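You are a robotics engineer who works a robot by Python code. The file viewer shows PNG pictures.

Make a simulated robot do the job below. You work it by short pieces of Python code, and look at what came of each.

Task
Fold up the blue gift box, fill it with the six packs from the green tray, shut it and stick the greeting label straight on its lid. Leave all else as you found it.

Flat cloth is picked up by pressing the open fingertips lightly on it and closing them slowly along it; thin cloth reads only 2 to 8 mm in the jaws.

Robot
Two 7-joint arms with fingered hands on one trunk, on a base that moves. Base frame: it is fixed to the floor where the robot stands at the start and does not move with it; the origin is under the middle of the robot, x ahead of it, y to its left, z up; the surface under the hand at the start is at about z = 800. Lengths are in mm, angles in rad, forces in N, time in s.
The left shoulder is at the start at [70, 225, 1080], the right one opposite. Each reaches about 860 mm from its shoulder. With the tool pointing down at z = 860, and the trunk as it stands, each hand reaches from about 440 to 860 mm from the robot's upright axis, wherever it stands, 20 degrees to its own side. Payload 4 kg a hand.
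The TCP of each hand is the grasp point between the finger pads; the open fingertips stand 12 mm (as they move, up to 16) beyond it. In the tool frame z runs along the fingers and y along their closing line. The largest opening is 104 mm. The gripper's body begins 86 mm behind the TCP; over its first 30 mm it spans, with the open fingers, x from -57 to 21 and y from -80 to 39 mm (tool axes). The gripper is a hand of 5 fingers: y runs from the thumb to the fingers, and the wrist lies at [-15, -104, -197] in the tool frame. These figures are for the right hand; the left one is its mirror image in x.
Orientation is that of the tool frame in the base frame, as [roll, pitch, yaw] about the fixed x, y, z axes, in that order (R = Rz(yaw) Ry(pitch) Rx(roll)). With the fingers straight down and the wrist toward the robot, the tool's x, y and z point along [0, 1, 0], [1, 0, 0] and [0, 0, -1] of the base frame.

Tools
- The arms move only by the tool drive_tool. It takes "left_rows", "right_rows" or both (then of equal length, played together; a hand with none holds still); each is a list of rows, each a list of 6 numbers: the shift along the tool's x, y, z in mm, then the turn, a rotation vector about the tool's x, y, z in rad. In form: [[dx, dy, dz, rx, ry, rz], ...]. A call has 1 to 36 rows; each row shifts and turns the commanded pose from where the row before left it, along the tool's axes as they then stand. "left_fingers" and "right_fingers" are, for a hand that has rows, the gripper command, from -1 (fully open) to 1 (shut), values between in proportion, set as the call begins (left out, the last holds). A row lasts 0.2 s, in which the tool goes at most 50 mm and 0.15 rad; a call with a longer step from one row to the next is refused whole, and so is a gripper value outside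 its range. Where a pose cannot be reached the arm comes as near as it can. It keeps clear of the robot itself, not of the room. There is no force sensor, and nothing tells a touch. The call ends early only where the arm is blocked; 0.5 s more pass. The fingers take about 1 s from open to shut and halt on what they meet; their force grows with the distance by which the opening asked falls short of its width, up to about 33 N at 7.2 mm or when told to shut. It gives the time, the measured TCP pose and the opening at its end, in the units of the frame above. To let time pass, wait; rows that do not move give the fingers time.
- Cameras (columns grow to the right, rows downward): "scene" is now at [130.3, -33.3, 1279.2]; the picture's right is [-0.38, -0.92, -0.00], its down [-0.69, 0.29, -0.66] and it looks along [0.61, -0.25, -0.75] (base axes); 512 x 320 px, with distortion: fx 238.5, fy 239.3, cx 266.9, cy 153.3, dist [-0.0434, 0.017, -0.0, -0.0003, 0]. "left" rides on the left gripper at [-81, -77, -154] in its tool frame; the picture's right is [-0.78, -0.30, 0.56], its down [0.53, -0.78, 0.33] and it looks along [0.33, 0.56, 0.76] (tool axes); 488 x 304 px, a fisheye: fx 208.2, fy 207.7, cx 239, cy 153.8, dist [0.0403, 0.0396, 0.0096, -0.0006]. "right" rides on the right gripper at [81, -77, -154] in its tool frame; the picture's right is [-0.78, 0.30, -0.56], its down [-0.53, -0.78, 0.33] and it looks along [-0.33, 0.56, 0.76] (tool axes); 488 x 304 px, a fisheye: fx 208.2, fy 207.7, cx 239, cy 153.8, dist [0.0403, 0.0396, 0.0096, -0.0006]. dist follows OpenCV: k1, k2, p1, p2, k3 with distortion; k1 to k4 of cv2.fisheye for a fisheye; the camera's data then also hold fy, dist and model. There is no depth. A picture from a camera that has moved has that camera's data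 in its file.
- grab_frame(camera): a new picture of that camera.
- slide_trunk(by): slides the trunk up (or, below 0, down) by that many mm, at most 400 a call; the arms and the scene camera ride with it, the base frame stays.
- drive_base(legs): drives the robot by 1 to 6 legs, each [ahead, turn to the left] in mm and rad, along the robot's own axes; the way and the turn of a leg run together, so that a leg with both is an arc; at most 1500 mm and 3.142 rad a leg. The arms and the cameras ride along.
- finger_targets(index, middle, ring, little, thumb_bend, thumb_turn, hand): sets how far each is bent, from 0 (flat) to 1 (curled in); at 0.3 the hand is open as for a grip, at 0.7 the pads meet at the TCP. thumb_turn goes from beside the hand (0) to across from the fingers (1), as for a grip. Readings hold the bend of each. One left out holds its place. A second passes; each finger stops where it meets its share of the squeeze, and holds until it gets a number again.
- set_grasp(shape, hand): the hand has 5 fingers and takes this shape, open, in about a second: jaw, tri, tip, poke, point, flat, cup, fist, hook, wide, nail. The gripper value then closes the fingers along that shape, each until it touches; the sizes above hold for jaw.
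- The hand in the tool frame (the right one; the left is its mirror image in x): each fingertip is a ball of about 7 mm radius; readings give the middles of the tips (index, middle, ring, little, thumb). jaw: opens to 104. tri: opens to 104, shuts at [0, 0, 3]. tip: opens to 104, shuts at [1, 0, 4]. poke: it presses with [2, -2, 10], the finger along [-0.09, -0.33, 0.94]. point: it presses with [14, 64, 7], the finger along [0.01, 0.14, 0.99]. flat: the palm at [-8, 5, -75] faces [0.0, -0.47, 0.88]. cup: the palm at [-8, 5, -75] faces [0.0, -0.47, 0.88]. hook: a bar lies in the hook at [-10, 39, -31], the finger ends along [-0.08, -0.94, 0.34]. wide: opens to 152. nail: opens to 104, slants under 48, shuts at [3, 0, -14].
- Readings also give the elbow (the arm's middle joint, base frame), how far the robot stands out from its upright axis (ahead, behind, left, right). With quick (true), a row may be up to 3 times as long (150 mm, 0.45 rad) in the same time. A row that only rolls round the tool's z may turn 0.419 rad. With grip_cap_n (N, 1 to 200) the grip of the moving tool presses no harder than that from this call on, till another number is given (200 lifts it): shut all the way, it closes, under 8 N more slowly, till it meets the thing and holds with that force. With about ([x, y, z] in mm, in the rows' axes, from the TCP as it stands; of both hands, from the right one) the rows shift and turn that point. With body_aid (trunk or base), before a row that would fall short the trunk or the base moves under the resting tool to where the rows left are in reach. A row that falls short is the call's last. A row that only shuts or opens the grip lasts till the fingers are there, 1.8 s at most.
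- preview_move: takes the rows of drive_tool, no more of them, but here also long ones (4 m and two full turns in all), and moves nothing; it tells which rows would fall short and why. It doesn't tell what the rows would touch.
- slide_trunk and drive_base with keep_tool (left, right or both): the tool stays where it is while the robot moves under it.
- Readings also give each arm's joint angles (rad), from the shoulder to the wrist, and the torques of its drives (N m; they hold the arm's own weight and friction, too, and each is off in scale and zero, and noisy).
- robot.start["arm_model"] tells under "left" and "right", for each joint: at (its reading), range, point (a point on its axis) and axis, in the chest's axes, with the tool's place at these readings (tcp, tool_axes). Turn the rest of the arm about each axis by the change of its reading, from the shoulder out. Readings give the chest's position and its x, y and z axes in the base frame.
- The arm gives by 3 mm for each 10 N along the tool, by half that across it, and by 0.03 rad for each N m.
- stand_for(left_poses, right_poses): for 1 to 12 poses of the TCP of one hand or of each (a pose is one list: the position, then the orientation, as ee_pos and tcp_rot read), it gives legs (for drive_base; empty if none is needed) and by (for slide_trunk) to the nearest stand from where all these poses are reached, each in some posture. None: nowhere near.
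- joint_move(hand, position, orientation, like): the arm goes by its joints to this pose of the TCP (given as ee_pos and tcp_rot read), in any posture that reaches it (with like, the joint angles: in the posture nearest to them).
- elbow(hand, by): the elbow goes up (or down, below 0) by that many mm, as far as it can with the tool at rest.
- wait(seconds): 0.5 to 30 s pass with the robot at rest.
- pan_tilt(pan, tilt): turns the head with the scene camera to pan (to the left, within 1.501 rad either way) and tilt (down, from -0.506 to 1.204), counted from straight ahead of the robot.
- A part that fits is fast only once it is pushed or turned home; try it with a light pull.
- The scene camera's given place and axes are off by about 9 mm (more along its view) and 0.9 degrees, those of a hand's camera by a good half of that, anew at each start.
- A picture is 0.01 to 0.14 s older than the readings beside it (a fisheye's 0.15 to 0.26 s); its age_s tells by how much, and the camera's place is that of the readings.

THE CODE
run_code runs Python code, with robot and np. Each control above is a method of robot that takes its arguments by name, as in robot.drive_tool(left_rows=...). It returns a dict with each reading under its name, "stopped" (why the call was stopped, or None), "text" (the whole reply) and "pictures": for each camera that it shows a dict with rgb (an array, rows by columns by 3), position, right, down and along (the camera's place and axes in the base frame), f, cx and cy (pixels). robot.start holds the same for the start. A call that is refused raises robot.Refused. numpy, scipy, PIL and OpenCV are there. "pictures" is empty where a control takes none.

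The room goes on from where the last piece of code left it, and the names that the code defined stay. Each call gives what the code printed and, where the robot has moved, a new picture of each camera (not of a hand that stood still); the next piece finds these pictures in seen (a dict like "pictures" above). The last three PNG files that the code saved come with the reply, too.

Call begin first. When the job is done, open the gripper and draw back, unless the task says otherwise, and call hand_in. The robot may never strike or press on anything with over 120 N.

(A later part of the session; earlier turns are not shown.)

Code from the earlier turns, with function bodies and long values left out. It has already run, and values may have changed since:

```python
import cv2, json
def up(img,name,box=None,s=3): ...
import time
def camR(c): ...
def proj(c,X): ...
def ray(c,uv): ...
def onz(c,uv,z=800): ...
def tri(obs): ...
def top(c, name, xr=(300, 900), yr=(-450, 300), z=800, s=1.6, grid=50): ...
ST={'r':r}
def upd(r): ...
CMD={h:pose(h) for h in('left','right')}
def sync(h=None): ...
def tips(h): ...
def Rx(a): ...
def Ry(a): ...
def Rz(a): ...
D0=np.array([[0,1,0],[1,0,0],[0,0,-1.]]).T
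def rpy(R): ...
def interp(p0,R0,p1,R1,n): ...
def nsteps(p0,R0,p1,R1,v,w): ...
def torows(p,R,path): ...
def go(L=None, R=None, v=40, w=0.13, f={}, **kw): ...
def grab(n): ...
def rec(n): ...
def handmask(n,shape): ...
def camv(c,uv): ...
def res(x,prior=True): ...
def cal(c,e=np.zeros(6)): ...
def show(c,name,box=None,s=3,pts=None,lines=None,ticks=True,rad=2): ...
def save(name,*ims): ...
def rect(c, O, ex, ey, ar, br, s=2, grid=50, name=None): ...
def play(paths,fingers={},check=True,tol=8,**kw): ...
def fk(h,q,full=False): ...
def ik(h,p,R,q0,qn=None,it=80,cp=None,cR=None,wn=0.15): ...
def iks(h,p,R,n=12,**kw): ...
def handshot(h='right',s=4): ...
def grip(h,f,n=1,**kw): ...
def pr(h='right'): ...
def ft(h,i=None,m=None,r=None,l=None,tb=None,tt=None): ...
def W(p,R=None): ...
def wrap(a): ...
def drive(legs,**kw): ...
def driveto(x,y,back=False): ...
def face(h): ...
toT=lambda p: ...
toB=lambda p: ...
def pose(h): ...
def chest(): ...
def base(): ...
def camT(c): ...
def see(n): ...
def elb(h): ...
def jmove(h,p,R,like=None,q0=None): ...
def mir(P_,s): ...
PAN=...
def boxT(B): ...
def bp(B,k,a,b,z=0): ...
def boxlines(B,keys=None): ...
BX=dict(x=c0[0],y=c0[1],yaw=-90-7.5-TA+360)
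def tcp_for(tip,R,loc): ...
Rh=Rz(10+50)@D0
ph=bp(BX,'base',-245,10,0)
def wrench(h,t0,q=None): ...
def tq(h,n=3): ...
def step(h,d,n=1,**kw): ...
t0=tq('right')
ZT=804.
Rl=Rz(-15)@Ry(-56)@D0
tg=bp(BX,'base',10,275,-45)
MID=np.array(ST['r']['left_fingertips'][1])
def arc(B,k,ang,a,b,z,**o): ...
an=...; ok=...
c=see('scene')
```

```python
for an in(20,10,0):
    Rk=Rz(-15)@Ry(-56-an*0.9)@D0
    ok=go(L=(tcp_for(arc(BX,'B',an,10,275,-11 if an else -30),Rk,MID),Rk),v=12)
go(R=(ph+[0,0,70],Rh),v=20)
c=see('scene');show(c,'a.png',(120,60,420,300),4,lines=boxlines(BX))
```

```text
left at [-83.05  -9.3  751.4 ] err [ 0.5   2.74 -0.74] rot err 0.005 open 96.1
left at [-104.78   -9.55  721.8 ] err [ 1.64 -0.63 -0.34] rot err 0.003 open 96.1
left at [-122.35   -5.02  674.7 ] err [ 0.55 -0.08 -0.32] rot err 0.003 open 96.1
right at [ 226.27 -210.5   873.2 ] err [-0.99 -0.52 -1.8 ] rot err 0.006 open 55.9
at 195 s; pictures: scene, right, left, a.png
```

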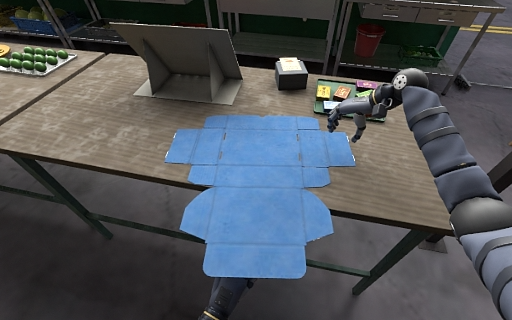

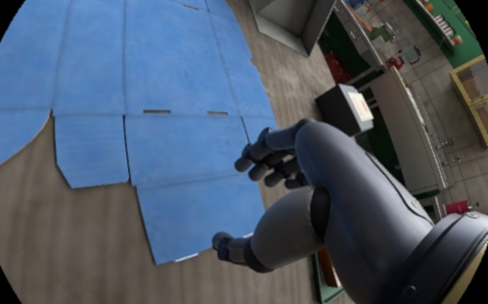

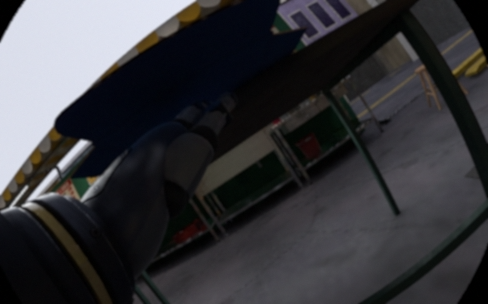

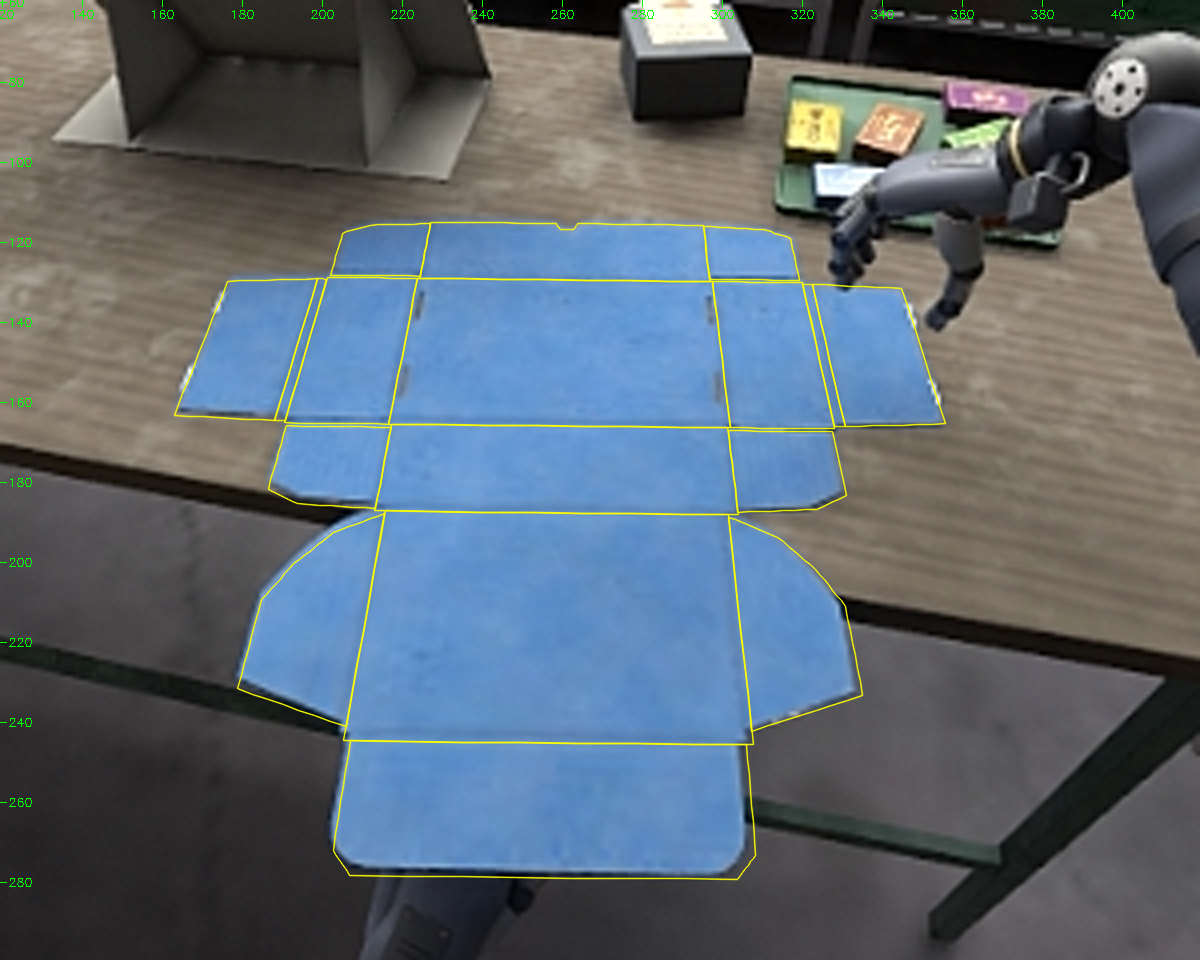

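```python
Rh=Rz(105)@D0;ph=bp(BX,'base',-70,-15,0)
print(ik('right',ph+[0,0,8],Rh,ST['r']['right_joint angles']))
ok=go(R=[(ph+[0,0,70],Rh),(ph+[0,0,18],Rh)],v=25)
def press(h,Fz=8,dz=1.5,nmax=14,d=(0,0,-1),verbose=True):
    d=np.array(d,float);step(h,d*1);t=tq(h,2);ST['t0'+h]=t
    for k in range(nmax):
        if not step(h,d*dz,tol=12): break
        F=wrench(h,t)
        if F@d>Fz: break
    if verbose: print(h,'pressed',k,CMD[h][0],pose(h)[0],'F',F,'tips z',tips(h)[:,2])
    return F
if ok:
    press('right',10);print(elb('right'))
    for an in(0,10,20,30,40):
        Rk=Rz(-15)@Ry(-56-an*0.8)@D0
        ok=go(L=(tcp_for(arc(BX,'B',an,0,270,-11),Rk,MID),Rk),v=12)
        print(an,wrench('right',ST['t0right']),ST['r']['left_joint angles'])
        if not ok: break
c=see('scene');show(c,'a.png',(120,60,420,300),4,lines=boxlines({**BX,'B':an}))
```

```text
(array([ 1.34, -0.11, -0.71,  0.03,  1.32, -1.37, -1.66]), np.float64(38.51934341241509), array([ -59.27, -214.41, 1090.36]), np.float64(0.0))
NOT MOVED: ['right hand would fall short: row 7, 8, 9, 10 (row 7: joint 4 at its end (1 is at the shoulder); short by 8.0 mm and 0.035 rad; no clear posture reaches the last pose from here; it does with the base 100.0 mm ahead and 0.0 to the left; it does with the tool turned by [0.017, 0.524, 0.0] rad about the base axes; with body_aid the robot looks for a place from which the rows are in reach)']
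right at [ 226.27 -210.5   873.2 ] err [   4.77 -177.21   51.2 ] rot err 0.784 open 55.9
at 195 s; pictures: scene, a.png
```

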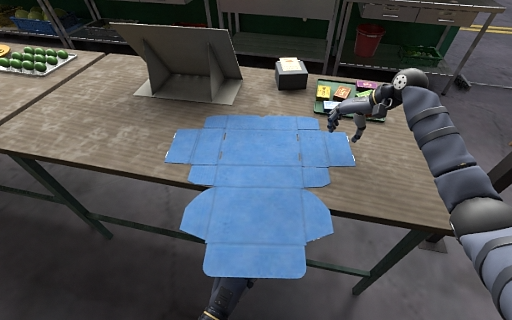

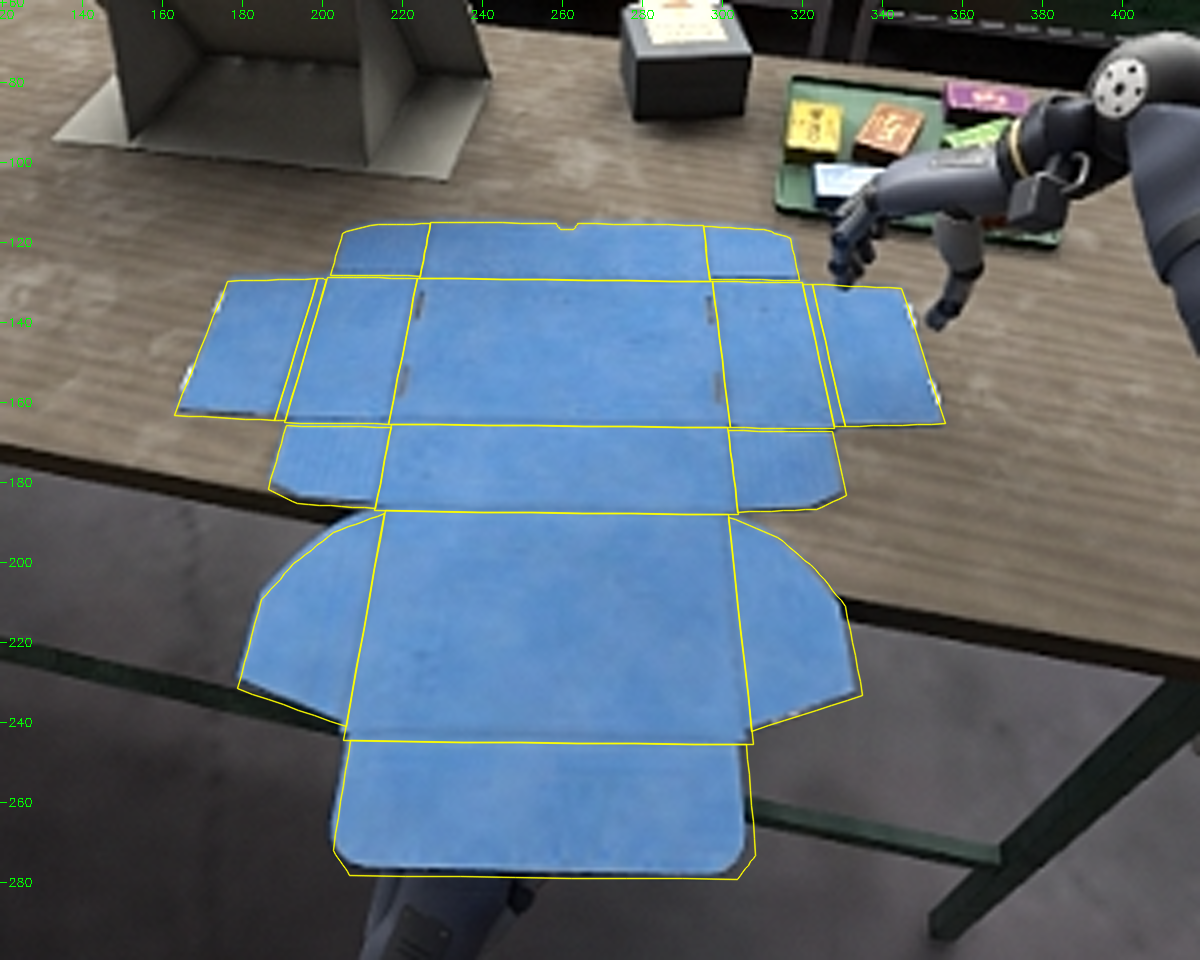

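```python
def ch(x,y,hd,z): return dict(cp=np.array([x,y,z],float),cR=Rz(hd))
def tobox(B,p): R,t=boxT(B)['base'];return (np.asarray(p)-t)@R
Rh=Rz(100)@D0;ph=bp(BX,'base',-80,-15,8)
for a_,b_,hd in[(-120,570,10),(-150,560,10),(-150,580,25),(-100,540,10)]:
    s=bp(BX,'base',a_,b_);C=ch(s[0],s[1],hd,1150);print(a_,b_,hd,s)
    q,e,el,m=ik('right',ph,Rh,[1.2,0.6,-1.0,1.6,1.0,-1.2,-1],**C);w=ph+Rh@[-15,-104,-197]
    eb,wb=tobox(BX,el),tobox(BX,w);print('  R',q,round(e),round(m,2),'elbow',eb,'cross',wb+(eb-wb)*(82-wb[1])/(eb[1]-wb[1]))
    for an,yaw,pit in[(0,-50,-56),(45,-40,-70),(90,-30,-50)]:
        Rk=Rz(yaw)@Ry(pit)@D0
        q,e,el,m=ik('left',tcp_for(arc(BX,'B',an,0,260 if an<50 else 160,-11),Rk,MID),Rk,[0,0.7,-1.3,1.8,-1.6,-0.9,2],**C);print('  L',an,q,round(e),round(m,2),el)
```

```text
-120 570 10 [-345.93 -184.12  804.  ]
  R [ 1.1   0.19 -1.15  1.07  1.5  -1.17 -0.89] 0 0.59 elbow [-387.9   204.75  204.16] cross [-281.28   82.    204.6 ]
  L 0 [ 0.63  1.02 -2.1   1.65 -2.25 -1.15  2.85] 0 0.15 [-261.56  335.04  992.2 ]
  L 45 [ 0.6   1.11 -1.88  1.93 -2.15 -1.16  2.74] 0 0.26 [-280.46  347.85 1011.63]
  L 90 [ 0.49  1.14 -1.47  2.   -1.73 -0.64  2.55] 0 0.45 [-293.59  350.19 1013.95]
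-150 560 10 [-330.87 -211.93  804.  ]
  R [ 1.1   0.14 -1.18  1.07  1.48 -1.14 -0.84] 0 0.54 elbow [-401.17  192.56  204.65] cross [-293.29   82.    204.82]
  L 0 [ 0.62  1.07 -2.11  1.62 -2.3  -1.21  2.9 ] 0 0.1 [-258.1   314.51 1002.23]
  L 45 [ 0.58  1.18 -1.88  1.92 -2.21 -1.21  2.8 ] 0 0.2 [-280.54  328.19 1027.2 ]
  L 90 [ 0.55  1.22 -1.57  1.99 -1.81 -0.7   2.67] 0 0.33 [-286.26  332.4  1037.37]
-150 580 25 [-350.57 -215.4   804.  ]
  R [ 0.99  0.5  -1.04  1.32  1.44 -1.14 -0.72] 0 0.87 elbow [-421.14  170.77  192.29] cross [-316.29   82.    197.91]
  L 0 [ 0.99  0.77 -2.41  1.52 -2.21 -1.17  3.  ] 7 0.0 [-295.27  300.47 1001.7 ]
  L 45 [ 0.97  0.89 -2.13  1.8  -2.14 -1.12  2.93] 0 0.07 [-326.81  315.22 1016.01]
  L 90 [ 0.96  0.89 -1.87  1.81 -1.8  -0.58  2.79] 0 0.21 [-323.83  315.58 1018.08]
-100 540 10 [-319.86 -159.21  804.  ]
  R [ 1.05  0.3  -1.16  1.27  1.48 -1.16 -0.8 ] 0 0.7 elbow [-405.74  187.75  194.55] cross [-298.05   82.    199.62]
  L 0 [ 0.55  1.01 -2.07  1.7  -2.25 -1.13  2.76] 0 0.24 [-246.68  355.89  981.78]
  L 45 [ 0.51  1.09 -1.85  1.98 -2.16 -1.15  2.64] 0 0.36 [-263.04  367.51  999.05]
  L 90 [ 0.34  1.12 -1.38  2.07 -1.69 -0.63  2.42] 0 0.45 [-284.28  369.19  999.99]
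at 195 s; pictures: none, as the robot has not moved
```

```python
Rl=Rz(-30)@Ry(-50)@D0
ok=go(L=[(CMD['left'][0]+[0,0,-15],None),(tcp_for((-100,300,760),Rl,MID),Rl),(tcp_for((-70,330,900),Rl,MID),Rl),(tcp_for((30,300,1000),Rl,MID),Rl)],R=((130,-330,1000),Rz(60)@D0))
print(ST['r']['left_joint angles'],elb('left'))
if ok:
    s=bp(BX,'base',-120,560);driveto(s[0],s[1]);face(10)
print(CMD['left'][0],CMD['right'][0])
```

```text
left at [-20.9  314.37 906.8 ] err [ 1.26 -2.24  0.7 ] rot err 0.008 open 96.1
right at [ 132.74 -333.21  998.1 ] err [ 2.74 -3.21 -1.9 ] rot err 0.004 open 56.2
[-0.211, 0.932, 0.168, 1.756, 2.379, -0.651, -1.442] [-506.64  383.08  955.7 ]
(array([-474.88, -106.74,    0.  ]), -31.178073356015318) []
(array([-337.47, -192.7 ,    0.  ]), -30.71970711991068) []
(array([-337.96, -187.5 ,    0.  ]), 10.934324586100189) []
[107.52 243.29 907.2 ] [ 273.52 -400.59  999.3 ]
at 207 s; pictures: scene, right, left
```

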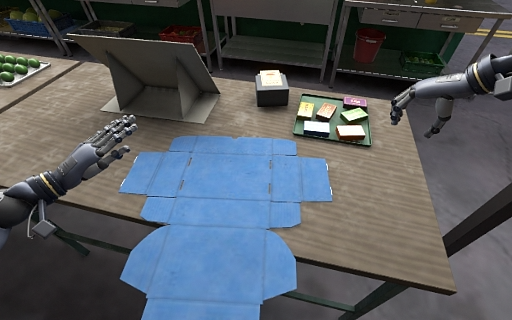

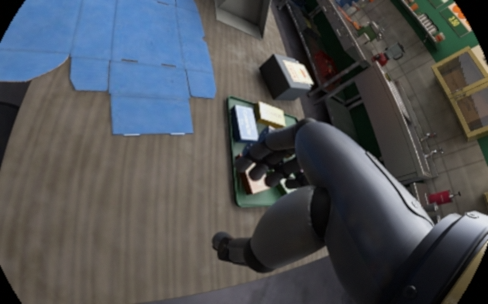

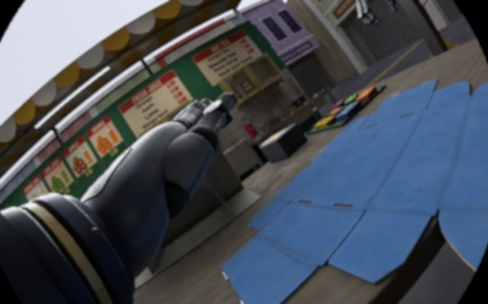

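```python
def handsph(h,tp=None):
    s=1 if h=='right' else -1
    tp=np.array(ST['r'][h+'_fingertips'] if tp is None else tp,float)
    S_=[]
    mcp=np.array([[10,33,-80],[-10,35,-82],[-28,32,-84],[-45,25,-88]],float)*[s,1,1]
    for i,n in enumerate(['idx','mid','ring','lit']):
        d=tp[i]-mcp[i];L=np.linalg.norm(d);Lf=[86,96,90,72][i]
        out=np.array([0,d[2],-d[1]]);out/=np.linalg.norm(out);bul=0.42*np.sqrt(max(Lf**2-L**2,0))
        for t in np.linspace(0,1,8): S_.append((n,mcp[i]+d*t+out*bul*4*t*(1-t),11-4*t))
    tb=np.array([2*s,-30,-88.]);d=tp[4]-tb
    for t in np.linspace(0,1,8): S_.append(('thumb',tb+d*t+np.array([0,-1,0])*(4*t*(1-t))*max(0,(tp[4][1]+50))*0.25,17-10*t))
    for x in(8,-15,-40):
        for t in np.linspace(0,1,5): S_.append(('palm',np.array([x*s*(1-.4*t)-6*s*t,18-72*t,-90-48*t]),17+5*t))
    S_+=[('flange',np.array([-15*s,-68,-150.]),38),('wrist',np.array([-15*s,-104,-197.]),50),('cam',np.array([84*s,-84,-164.]),27),('cam',np.array([45*s,-88,-168.]),15)]
    return S_
def dpoly(P3,poly):
    import matplotlib.path as mp
    return None
def dist_panel(Pl,poly):
    poly=np.array(poly,np.float32)
    d2=np.array([max(0,-cv2.pointPolygonTest(poly,(float(x),float(y)),True)) for x,y in Pl[:,:2]])
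    return np.hypot(d2,Pl[:,2]+1.5)-1.5
def dbox(P_,lo,hi): return np.linalg.norm(np.maximum(np.maximum(np.array(lo)-P_,P_-np.array(hi)),0),axis=1)
OBST={'table':((0,-505,770),(690,950,801)),'card':((440,185,800),(600,640,1070)),'cardfoot':((400,190,800),(600,640,860)),'tray':((395,-390,800),(640,-130,840)),'disp':((530,-85,800),(690,50,900))}
def clear(h,p,R,B=None,tp=None,el=None,lim=25,pt=True):
    S_=handsph(h,tp);N=[x[0] for x in S_];C=p+np.array([x[1] for x in S_])@R.T;r=np.array([x[2] for x in S_])
    if el is not None:
        w=C[N.index('wrist')];E=np.linspace(w,el,8)[1:];C=np.vstack([C,E]);r=np.r_[r,np.linspace(42,58,7)];N+=['forearm']*7
    out=[]
    for k,(lo,hi) in OBST.items():
        d=dbox(C,lo,hi)-r;i=d.argmin()
        if d[i]<lim: out.append('%s-%s %.0f'%(k,N[i],d[i]))
    if B:
        T=boxT(B)
        for k in PAN:
            d=dist_panel((C-T[k][1])@T[k][0],PAN[k][3])-r;i=d.argmin()
            if d[i]<lim: out.append('%s-%s %.0f'%(k,N[i],d[i]))
    if pt: print('   clear',h,out)
    return out
def showhand(c,h,im,box,s):
    p,R=pose(h)
    for n,x,r in handsph(h):
        X=p+R@x;uv=proj(c,X);rr=r/np.linalg.norm(X-c['position'])*c['f']*s
        cv2.circle(im,tuple(int(v) for v in (uv-box[:2]+.5)*s),int(rr),(255,0,0),1)
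    return im
ok=go(R=[(ph+[0,0,80],Rh),(ph+[0,0,12],Rh)],v=30)
if ok: press('right',10)
print(elb('right'),tobox(BX,elb('right')))
clear('right',*pose('right'),{**BX,'B':90},el=elb('right'),lim=40)
Rl=Rz(-55)@Ry(-56)@D0
for t in[(-70,260,900),(-75,260,760),arc(BX,'B',0,0,270,-44),arc(BX,'B',0,0,270,-11)]:
    p=tcp_for(t,Rl,MID);q,e,el,m=ik('left',p,Rl,ST['r']['left_joint angles']);print(t,q,e,el);clear('left',p,Rl,BX,el=el,lim=40)
c=see('scene');bx=(0,0,512,320);im=show(c,None,bx,2.6);showhand(c,'left',im,bx,2.6);showhand(c,'right',im,bx,2.6);save('a.png',im)
```

```text
right at [223.68 -41.98 823.6 ] err [ 0.44  1.16 -0.4 ] rot err 0.003 open 56.2
right pressed 8 [223.23 -43.14 809.5 ] [221.09 -41.75 814.2 ] F [ -1.27   0.83 -11.2 ] tips z [810.18 810.32 814.87 826.23 811.7 ]
[  40.25 -355.13  955.5 ] [-355.48  219.38  151.5 ]
   clear right ['table-idx 2', 'base-idx -1', 'F-lit 27', 'L-cam 18', 'Sm-thumb 6', 'Lfm-cam -16']
(-70, 260, 900) [-0.28  0.65  0.57  1.21  2.29 -1.83 -1.76] 7.367278893782208e-13 [-404.4   241.25  899.62]
   clear left []
(-75, 260, 760) [ 0.26  0.68  0.25  0.14  1.91 -2.01 -2.44] 40.93137682621021 [-269.36  268.62  909.08]
   clear left []
[-71.33 -13.85 760.  ] [-0.47  0.18  0.23  1.48  1.99 -1.47 -2.09] 4.71734660445001e-13 [-451.67   83.14  852.61]
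   clear left ['L-mid 32']
[-71.33 -13.85 793.  ] [-0.53  0.18  0.25  1.62  1.99 -1.44 -2.  ] 3.3579999010517185e-13 [-467.49   82.1   860.45]
   clear left ['L-mid -1', 'T-idx 9', 'Lfp-palm 26']
at 218 s; pictures: scene, right, a.png
```

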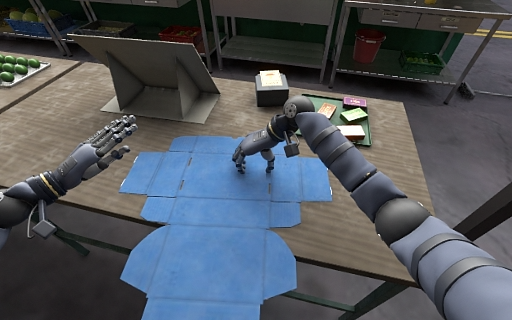

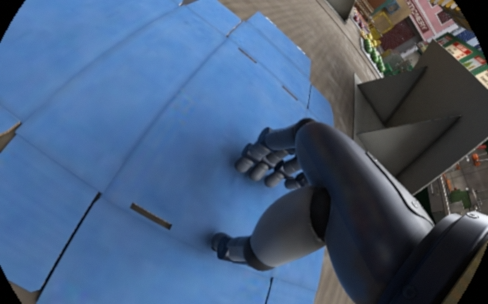

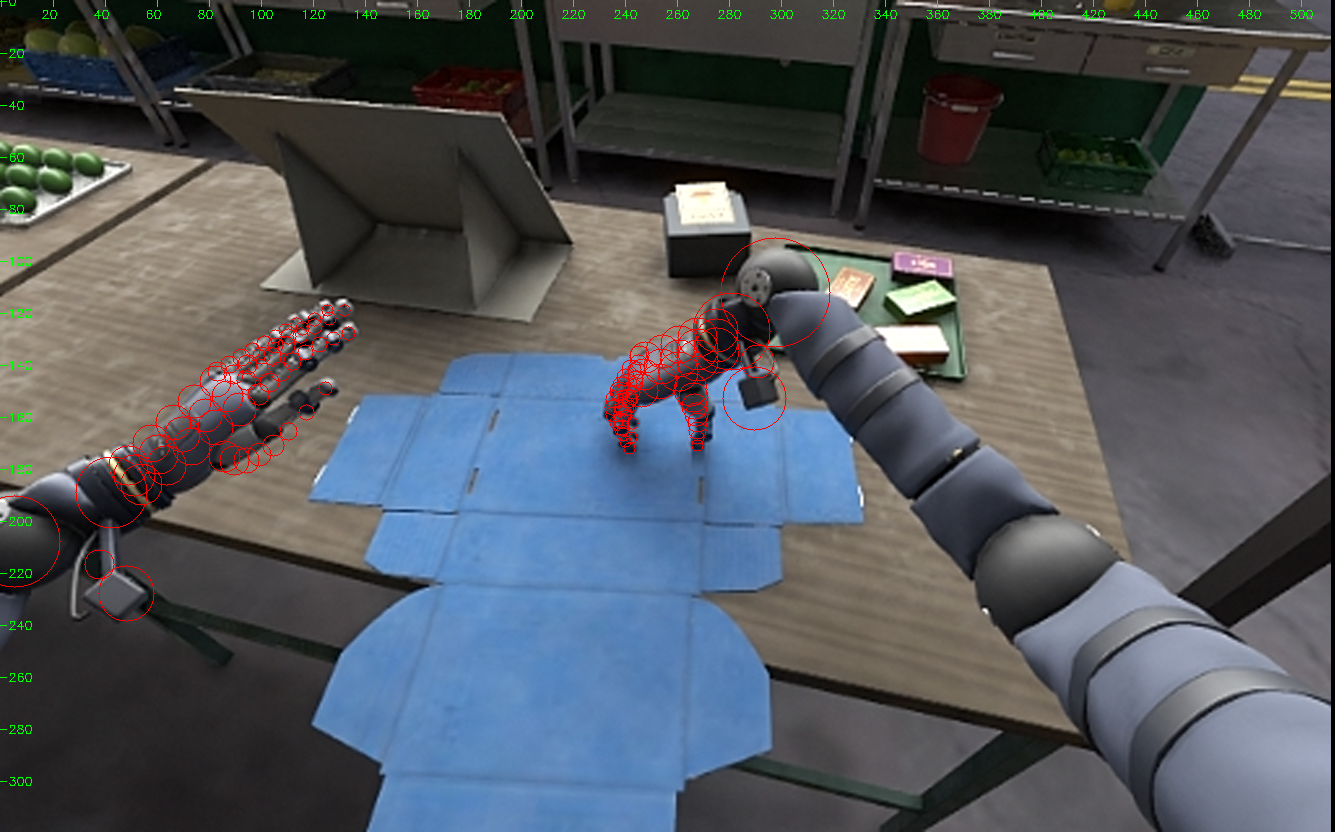

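```python
R1=Rz(-20)@Ry(-50)@D0;Rl=Rz(-50)@Ry(-56)@D0
wp=[(tcp_for((-60,290,950),R1,MID),R1),(tcp_for((-70,270,770),R1,MID),R1),(tcp_for(arc(BX,'B',0,-10,265,-36),Rl,MID),Rl)]
ok=go(L=wp,v=35)
print(ST['r']['left_joint angles'],elb('left'))
if ok:
    for an in(0,10,20,30,40):
        Rk=Rz(-50)@Ry(-56-an*0.5)@D0
        p=tcp_for(arc(BX,'B',an,-10,265,-11),Rk,MID);clear('left',p,Rk,{**BX,'B':an},lim=10)
        ok=go(L=(p,Rk),v=12)
        print(an,wrench('right',ST['t0right']),ST['r']['left_joint angles'])
        if not ok: break
c=see('scene');show(c,'a.png',(100,80,400,320),4,lines=boxlines({**BX,'B':an}))
```

```text
left at [-103.64    4.13  668.2 ] err [-2.14  1.26 -0.82] rot err 0.004 open 96.1
[-0.55, 0.218, 0.14, 1.55, 2.098, -1.306, -2.14] [-476.38   91.9   871.  ]
   clear left ['L-mid -1']
left at [-104.27    2.14  694.9 ] err [-2.77 -0.72  0.88] rot err 0.007 open 96.1
0 [ -2.27  -0.89 -10.99] [-0.6, 0.225, 0.155, 1.67, 2.091, -1.271, -2.07]
   clear left ['L-mid 0']
left at [-98.13  -3.05 722.8 ] err [-3.13  0.67  0.23] rot err 0.002 open 96.1
10 [ -0.46   0.37 -10.9 ] [-0.6, 0.204, 0.164, 1.714, 2.138, -1.3, -2.056]
   clear left ['L-ring 2']
left at [-86.46  -9.12 752.6 ] err [-3.59  0.42  1.35] rot err 0.007 open 96.1
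20 [ -0.41   0.62 -11.81] [-0.586, 0.218, 0.134, 1.749, 2.217, -1.292, -2.051]
   clear left ['L-ring -0']
left at [-68.38 -13.91 779.  ] err [-3.03  0.68 -0.15] rot err 0.008 open 96.1
30 [ -1.29   0.65 -10.88] [-0.55, 0.194, 0.131, 1.772, 2.255, -1.302, -2.018]
   clear left ['L-ring -2']
left at [-45.85 -17.18 805.3 ] err [-3.    1.68 -0.07] rot err 0.009 open 96.1
40 [ -1.88   0.56 -11.92] [-0.487, 0.22, 0.072, 1.763, 2.353, -1.272, -2.035]
at 228 s; pictures: scene, left, a.png
```

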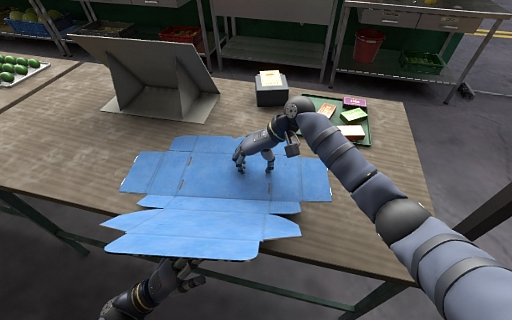

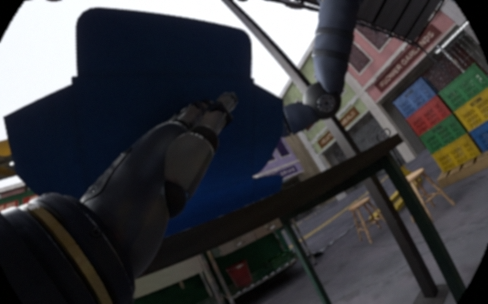

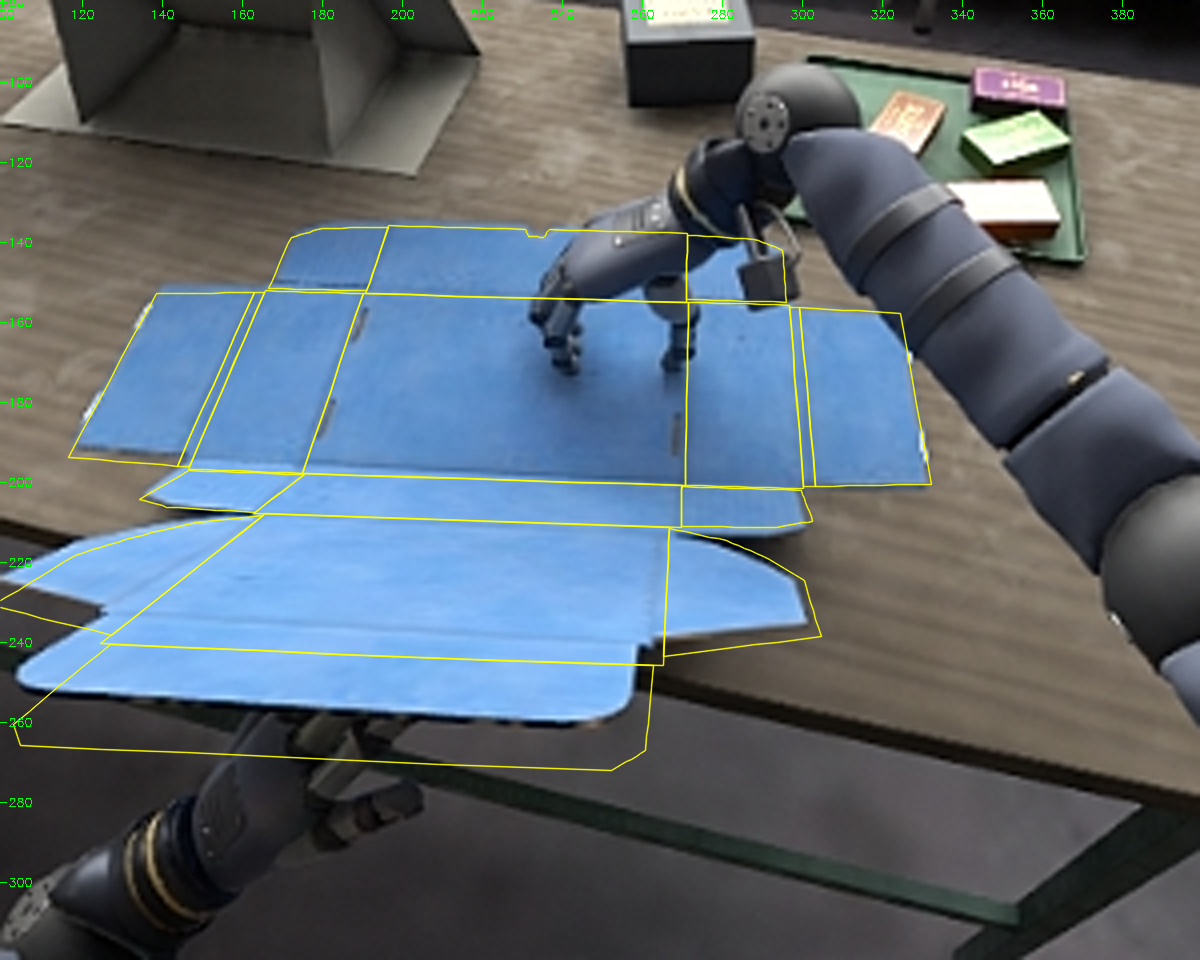

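```python
from scipy.optimize import minimize
from scipy import ndimage as ndi
def blue(c):
    a=c['rgb'].astype(float);a=cv2.GaussianBlur(a,(0,0),0.5)
    return (a[...,2]-a[...,0])/(a[...,2]+a[...,0]+12)
def robotmask(c,s=1):
    m=np.zeros(c['rgb'].shape[:2],np.uint8)
    for h,(p,R,tp,el,sh) in c['rob'].items():
        S_=[(p+R@x,r+3) for n,x,r in handsph(h,tp) if not(n=='cam' and c['name']==h)];w=p+R@[-15 if h=='right' else 15,-104,-197]
        S_+=[(x,52) for x in np.linspace(w,el,14)]+[(x,60) for x in np.linspace(el,sh,14)]
        for X,r in S_:
            d=np.linalg.norm(X-c['position']);uv=proj(c,X)
            if d>r+5 and uv[0]>-5000 and np.abs(uv).max()<2000: cv2.circle(m,(int(uv[0]),int(uv[1])),int(np.arcsin(r/d)*c['f']*1.1)+1,1,-1)
    if c['name']!='scene':
        yy,xx=np.mgrid[:m.shape[0],:m.shape[1]];m[np.hypot(xx-239,yy-154)>245]=1
    return m>0
def see(n):
    c=camT(cal(rec(n)));cp,cR=chest()
    c['rob']={h:(*pose(h),np.array(ST['r'][h+'_fingertips']),elb(h),cp+cR@[70,225 if h=='left' else -225,0]) for h in('left','right')}
    return c
def dens(poly,n=5):
    P_=np.array(poly+poly[:1],float);return np.concatenate([np.linspace(a,b,n if np.linalg.norm(a-b)>40 else 1,endpoint=False) for a,b in zip(P_[:-1],P_[1:])])
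PD={k:np.c_[dens(v[3]),np.full(len(dens(v[3])),-1.0)] for k,v in PAN.items()}
def render(c,B,s=3):
    T=boxT(B);H,Wd=c['rgb'].shape[:2];m=np.zeros((H*s,Wd*s),np.uint8)
    uv=proj(c,np.concatenate([PD[k]@T[k][0].T+T[k][1] for k in PAN]));i=0
    for k in PAN:
        u=uv[i:i+len(PD[k])];i+=len(PD[k]);u=u[u[:,0]>-5000]
        if len(u)>2: cv2.fillPoly(m,[np.round(((u+.5)*s-.5)*16).astype(np.int32)],255,cv2.LINE_8,4)
    return cv2.resize(m,(Wd,H),interpolation=cv2.INTER_AREA).astype(np.float32)/255
def fit(cs,B,keys,it=6,lam=0.002,verbose=True):
    D=[]
    for c in cs:
        m=np.clip((blue(c)-0.08)/0.16,0,1).astype(np.float32);v=~robotmask(c)
        v&=cv2.dilate((render(c,B)>0).astype(np.uint8),np.ones((41,41)))>0
        D.append((c,m,v.astype(np.float32)))
    x0=np.array([B.get(k,ZT if k=='z' else 0) for k in keys],float);x=x0.copy()
    def rs(x,sg):
        Bk={**B,**dict(zip(keys,x))}
        return np.concatenate([cv2.GaussianBlur((render(c,Bk)-m)*v,(0,0),sg)[v>0] for c,m,v in D])
    for sg in(4,2,1):
        for _ in range(it):
            r0=rs(x,sg);hh=0.35*sg+0.3;J=np.array([(rs(x+hh*e,sg)-rs(x-hh*e,sg))/(2*hh) for e in np.eye(len(x))]).T
            dx=-np.linalg.solve(J.T@J+(lam+0.01)*np.eye(len(x)),J.T@r0+lam*(x-x0));dx*=min(1,8/np.abs(dx).max());x+=dx
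            if np.abs(dx).max()<0.15: break
    Bn={**B,**{k:round(float(v),1) for k,v in zip(keys,x)}}
    if verbose: print('fit',{k:Bn[k] for k in keys},'sens',np.sqrt(np.diag(J.T@J)).round(1))
    return Bn
def view(B,cs,name='a.png',s=None):
    ims=[]
    for c in cs:
        uv=proj(c,np.concatenate(boxlines(B)));uv=uv[uv[:,0]>-5000];lo=np.maximum(uv.min(0)-25,0);hi=np.minimum(uv.max(0)+25,c['rgb'].shape[1::-1])
        sc=s or min(5,1400/len(cs)/(hi[0]-lo[0]),900/(hi[1]-lo[1]))
        ims.append(show(c,None,(*lo,*hi),sc,lines=boxlines(B)))
    save(name,*ims)
cs=[see(n) for n in('scene','left')]
t=time.time();B1=fit(cs,{**BX,'B':38,'L':8},['x','y','yaw','B','L','T']);print(time.time()-t);view(B1,cs,'a.png')
Rk=Rz(-50)@Ry(-60)@D0
go(L=(tcp_for(arc(BX,'B',3,-10,265,-11),Rk,MID),Rk),v=10)
cs=[see(n) for n in('scene','left')]
B2=fit(cs,{**B1,'B':20,'L':3},['x','y','yaw','B','L','T']);view(B2,cs,'b.png')
```

```text
fit {'x': 200.2, 'y': 35.3, 'yaw': 99.1, 'B': 34.6, 'L': 11.2, 'T': -3.3} sens [ 9.1  7.5 25.3 22.7 17.9  5.2]
2.1981165409088135
left at [-101.58   -1.73  700.5 ] err [-4.27  0.83 -0.33] rot err 0.001 open 96.1
fit {'x': 199.5, 'y': 33.1, 'yaw': 99.3, 'B': 6.6, 'L': 0.6, 'T': 46.5} sens [ 9.1  8.7 30.8 19.3 13.1  4.4]
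at 231 s; pictures: scene, left, a.png, b.png
```

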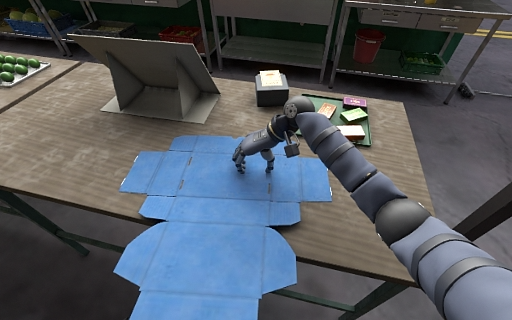

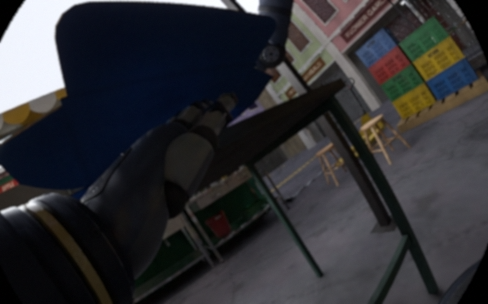

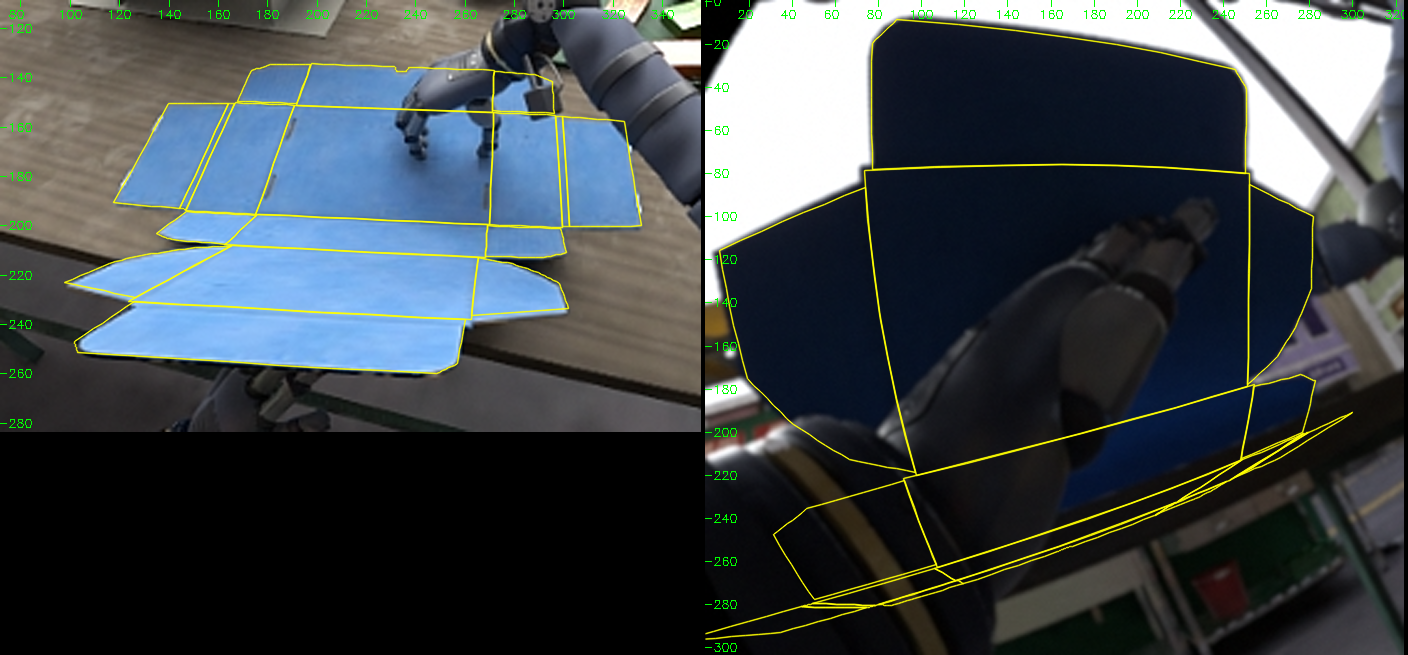

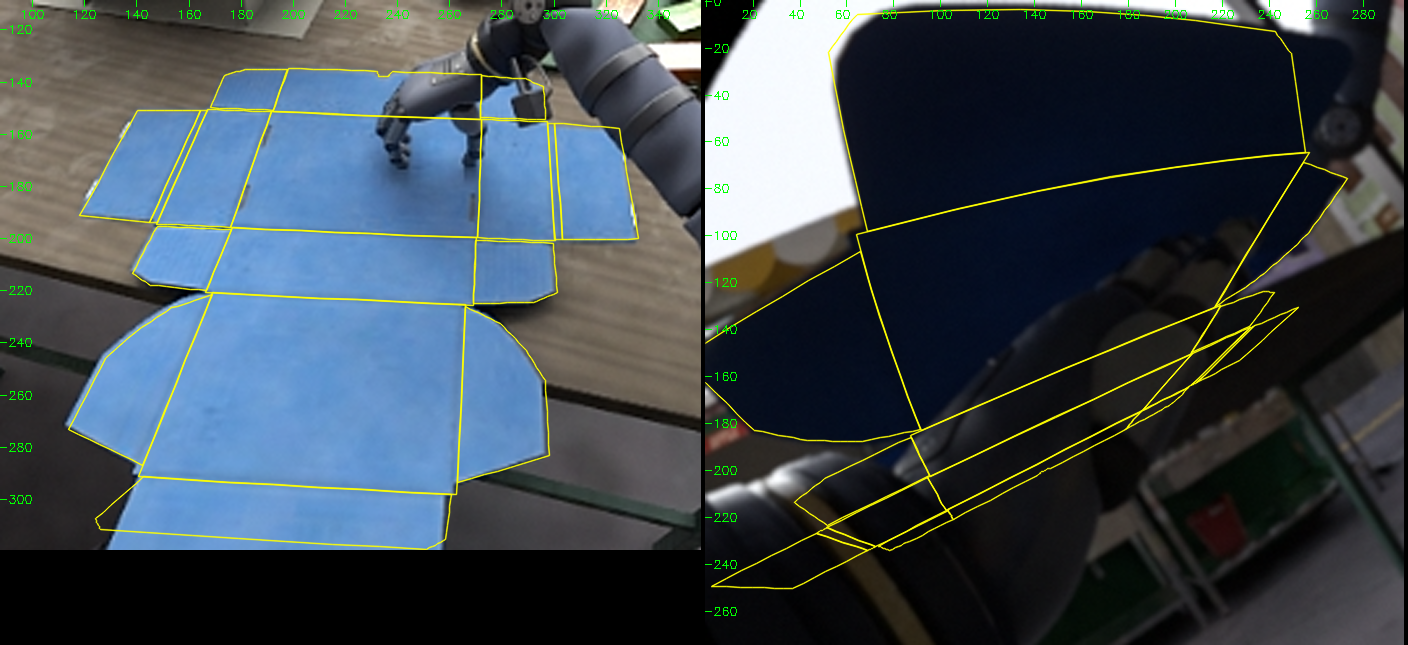

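```python
BX.update(x=199.0,y=34.0,yaw=99.3)
plan=[(20,265,-50,-66,0),(40,240,-45,-72,8),(55,200,-35,-66,6),(68,170,-25,-55,3),(80,150,-20,-42,0)]
wp=[]
for an,b,yw,pit,La in plan:
    Rk=Rz(yw)@Ry(pit)@D0;Bk={**BX,'B':an,'L':La}
    p=tcp_for(bp(Bk,'L' if b>160 else 'B',-10,b,-11),Rk,MID);q,e,el,m=ik('left',p,Rk,ST['r']['left_joint angles']);print(an,q,round(e),el);clear('left',p,Rk,Bk,el=el,lim=25);wp.append((p,Rk))
clear('right',*pose('right'),{**BX,'B':80},el=elb('right'),lim=25)
```

```text
20 [-0.54  0.08  0.26  1.73  2.09 -1.42 -1.97] 0 [-466.22   47.67  858.51]
   clear left ['L-ring -1']
40 [-0.44  0.02  0.24  1.79  2.11 -1.31 -1.89] 0 [-434.89   33.49  844.07]
   clear left ['L-ring -6']
55 [-0.45 -0.    0.21  1.85  2.01 -1.07 -1.88] 0 [-433.59   25.3   843.96]
   clear left ['B-lit 8', 'L-ring -6']
68 [-0.53  0.08  0.09  2.01  1.84 -0.69 -1.74] 0 [-460.76   44.01  855.66]
   clear left ['table-thumb 22', 'B-ring -1', 'L-ring -4']
80 [-0.52  0.47 -0.18  2.18  0.94 -0.22 -0.64] 0 [-464.26  165.16  883.26]
   clear left ['table-thumb 23', 'B-ring -2', 'L-ring 4']
   clear right ['table-mid 2', 'base-mid -1', 'Sm-thumb 6', 'Lfm-cam 12']
at 231 s; pictures: none, as the robot has not moved
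```

```python
ok=go(L=wp,v=12)
print(wrench('right',ST['t0right']))
cs=[see(n) for n in('scene','left','right')]
B1=fit(cs,{**BX,'B':80,'L':3},['x','y','yaw','B','L']);view(B1,cs,'a.png')
go(L=wp[::-1][1:4],v=12)
cs=[see(n) for n in('scene','left','right')]
B2=fit(cs,{**B1,'B':50,'L':3},['x','y','yaw','B','L']);view(B2,cs,'b.png')
clear('left',*pose('left'),B2,lim=60)
```

```text
left at [ 26.7   18.07 786.6 ] err [-4.61 -0.74  3.09] rot err 0.016 open 96.1
[-2.4  -0.31 -9.6 ]
fit {'x': 205.4, 'y': 32.6, 'yaw': 97.5, 'B': 73.9, 'L': -2.6} sens [20.6  7.  36.  22.5 11.1]
left at [-22.09  -6.76 798.2 ] err [-3.47  0.08 -0.94] rot err 0.006 open 96.1
fit {'x': 206.0, 'y': 34.9, 'yaw': 97.4, 'B': 43.6, 'L': 1.1} sens [15.9  8.6 35.4 16.7 11.3]
   clear left ['table-palm 48', 'B-lit 50', 'L-ring 5']
at 238 s; pictures: scene, left, a.png, b.png
```

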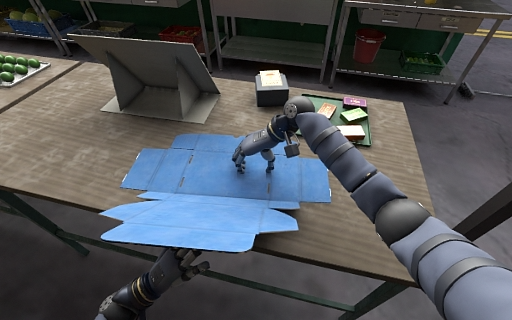

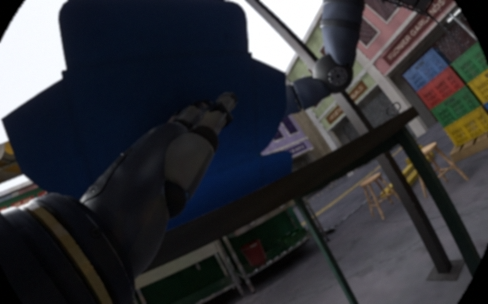

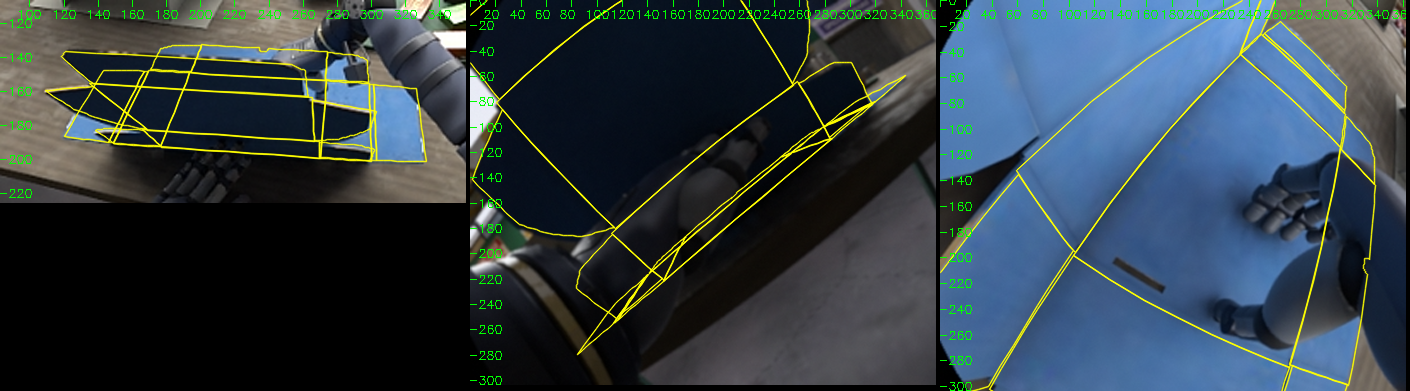

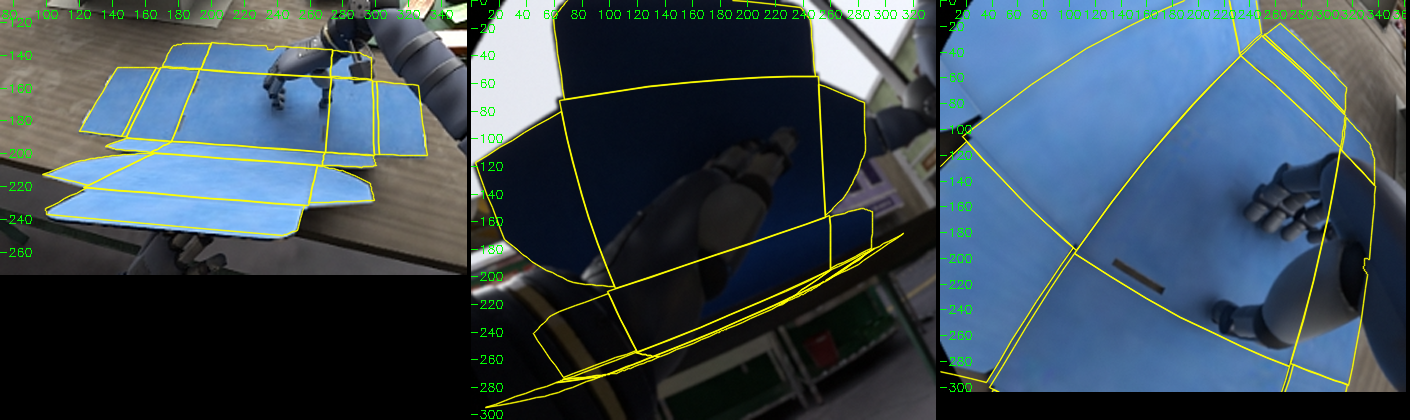

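```python
BX.update(x=205.5,y=34.0,yaw=97.5)
Rk=Rz(-50)@Ry(-60)@D0
go(L=(tcp_for(arc(BX,'B',10,-10,265,-11),Rk,MID),Rk),v=10)
cs=[see(n) for n in('scene','left')]
B2=fit(cs,{**BX,'B':30,'L':0},['x','y','yaw','B','L']);view(B2,cs,'b.png')
clear('left',*pose('left'),B2,lim=60)
upd(robot.wait(seconds=10))
cs=[see(n) for n in('scene','left')]
B2=fit(cs,B2,['x','y','yaw','B','L'])
```

```text
left at [-93.08   9.55 722.6 ] err [-5.69 -0.38 -0.59] rot err 0.005 open 96.1
fit {'x': 204.6, 'y': 33.8, 'yaw': 97.4, 'B': 40.7, 'L': -3.5} sens [ 6.9  7.  24.9 19.1 14.7]
   clear left ['table-lit 39']
fit {'x': 204.9, 'y': 33.5, 'yaw': 97.3, 'B': 40.8, 'L': -3.8} sens [ 6.8  7.2 24.8 19.3 14.5]
at 251 s; pictures: scene, left, b.png
```

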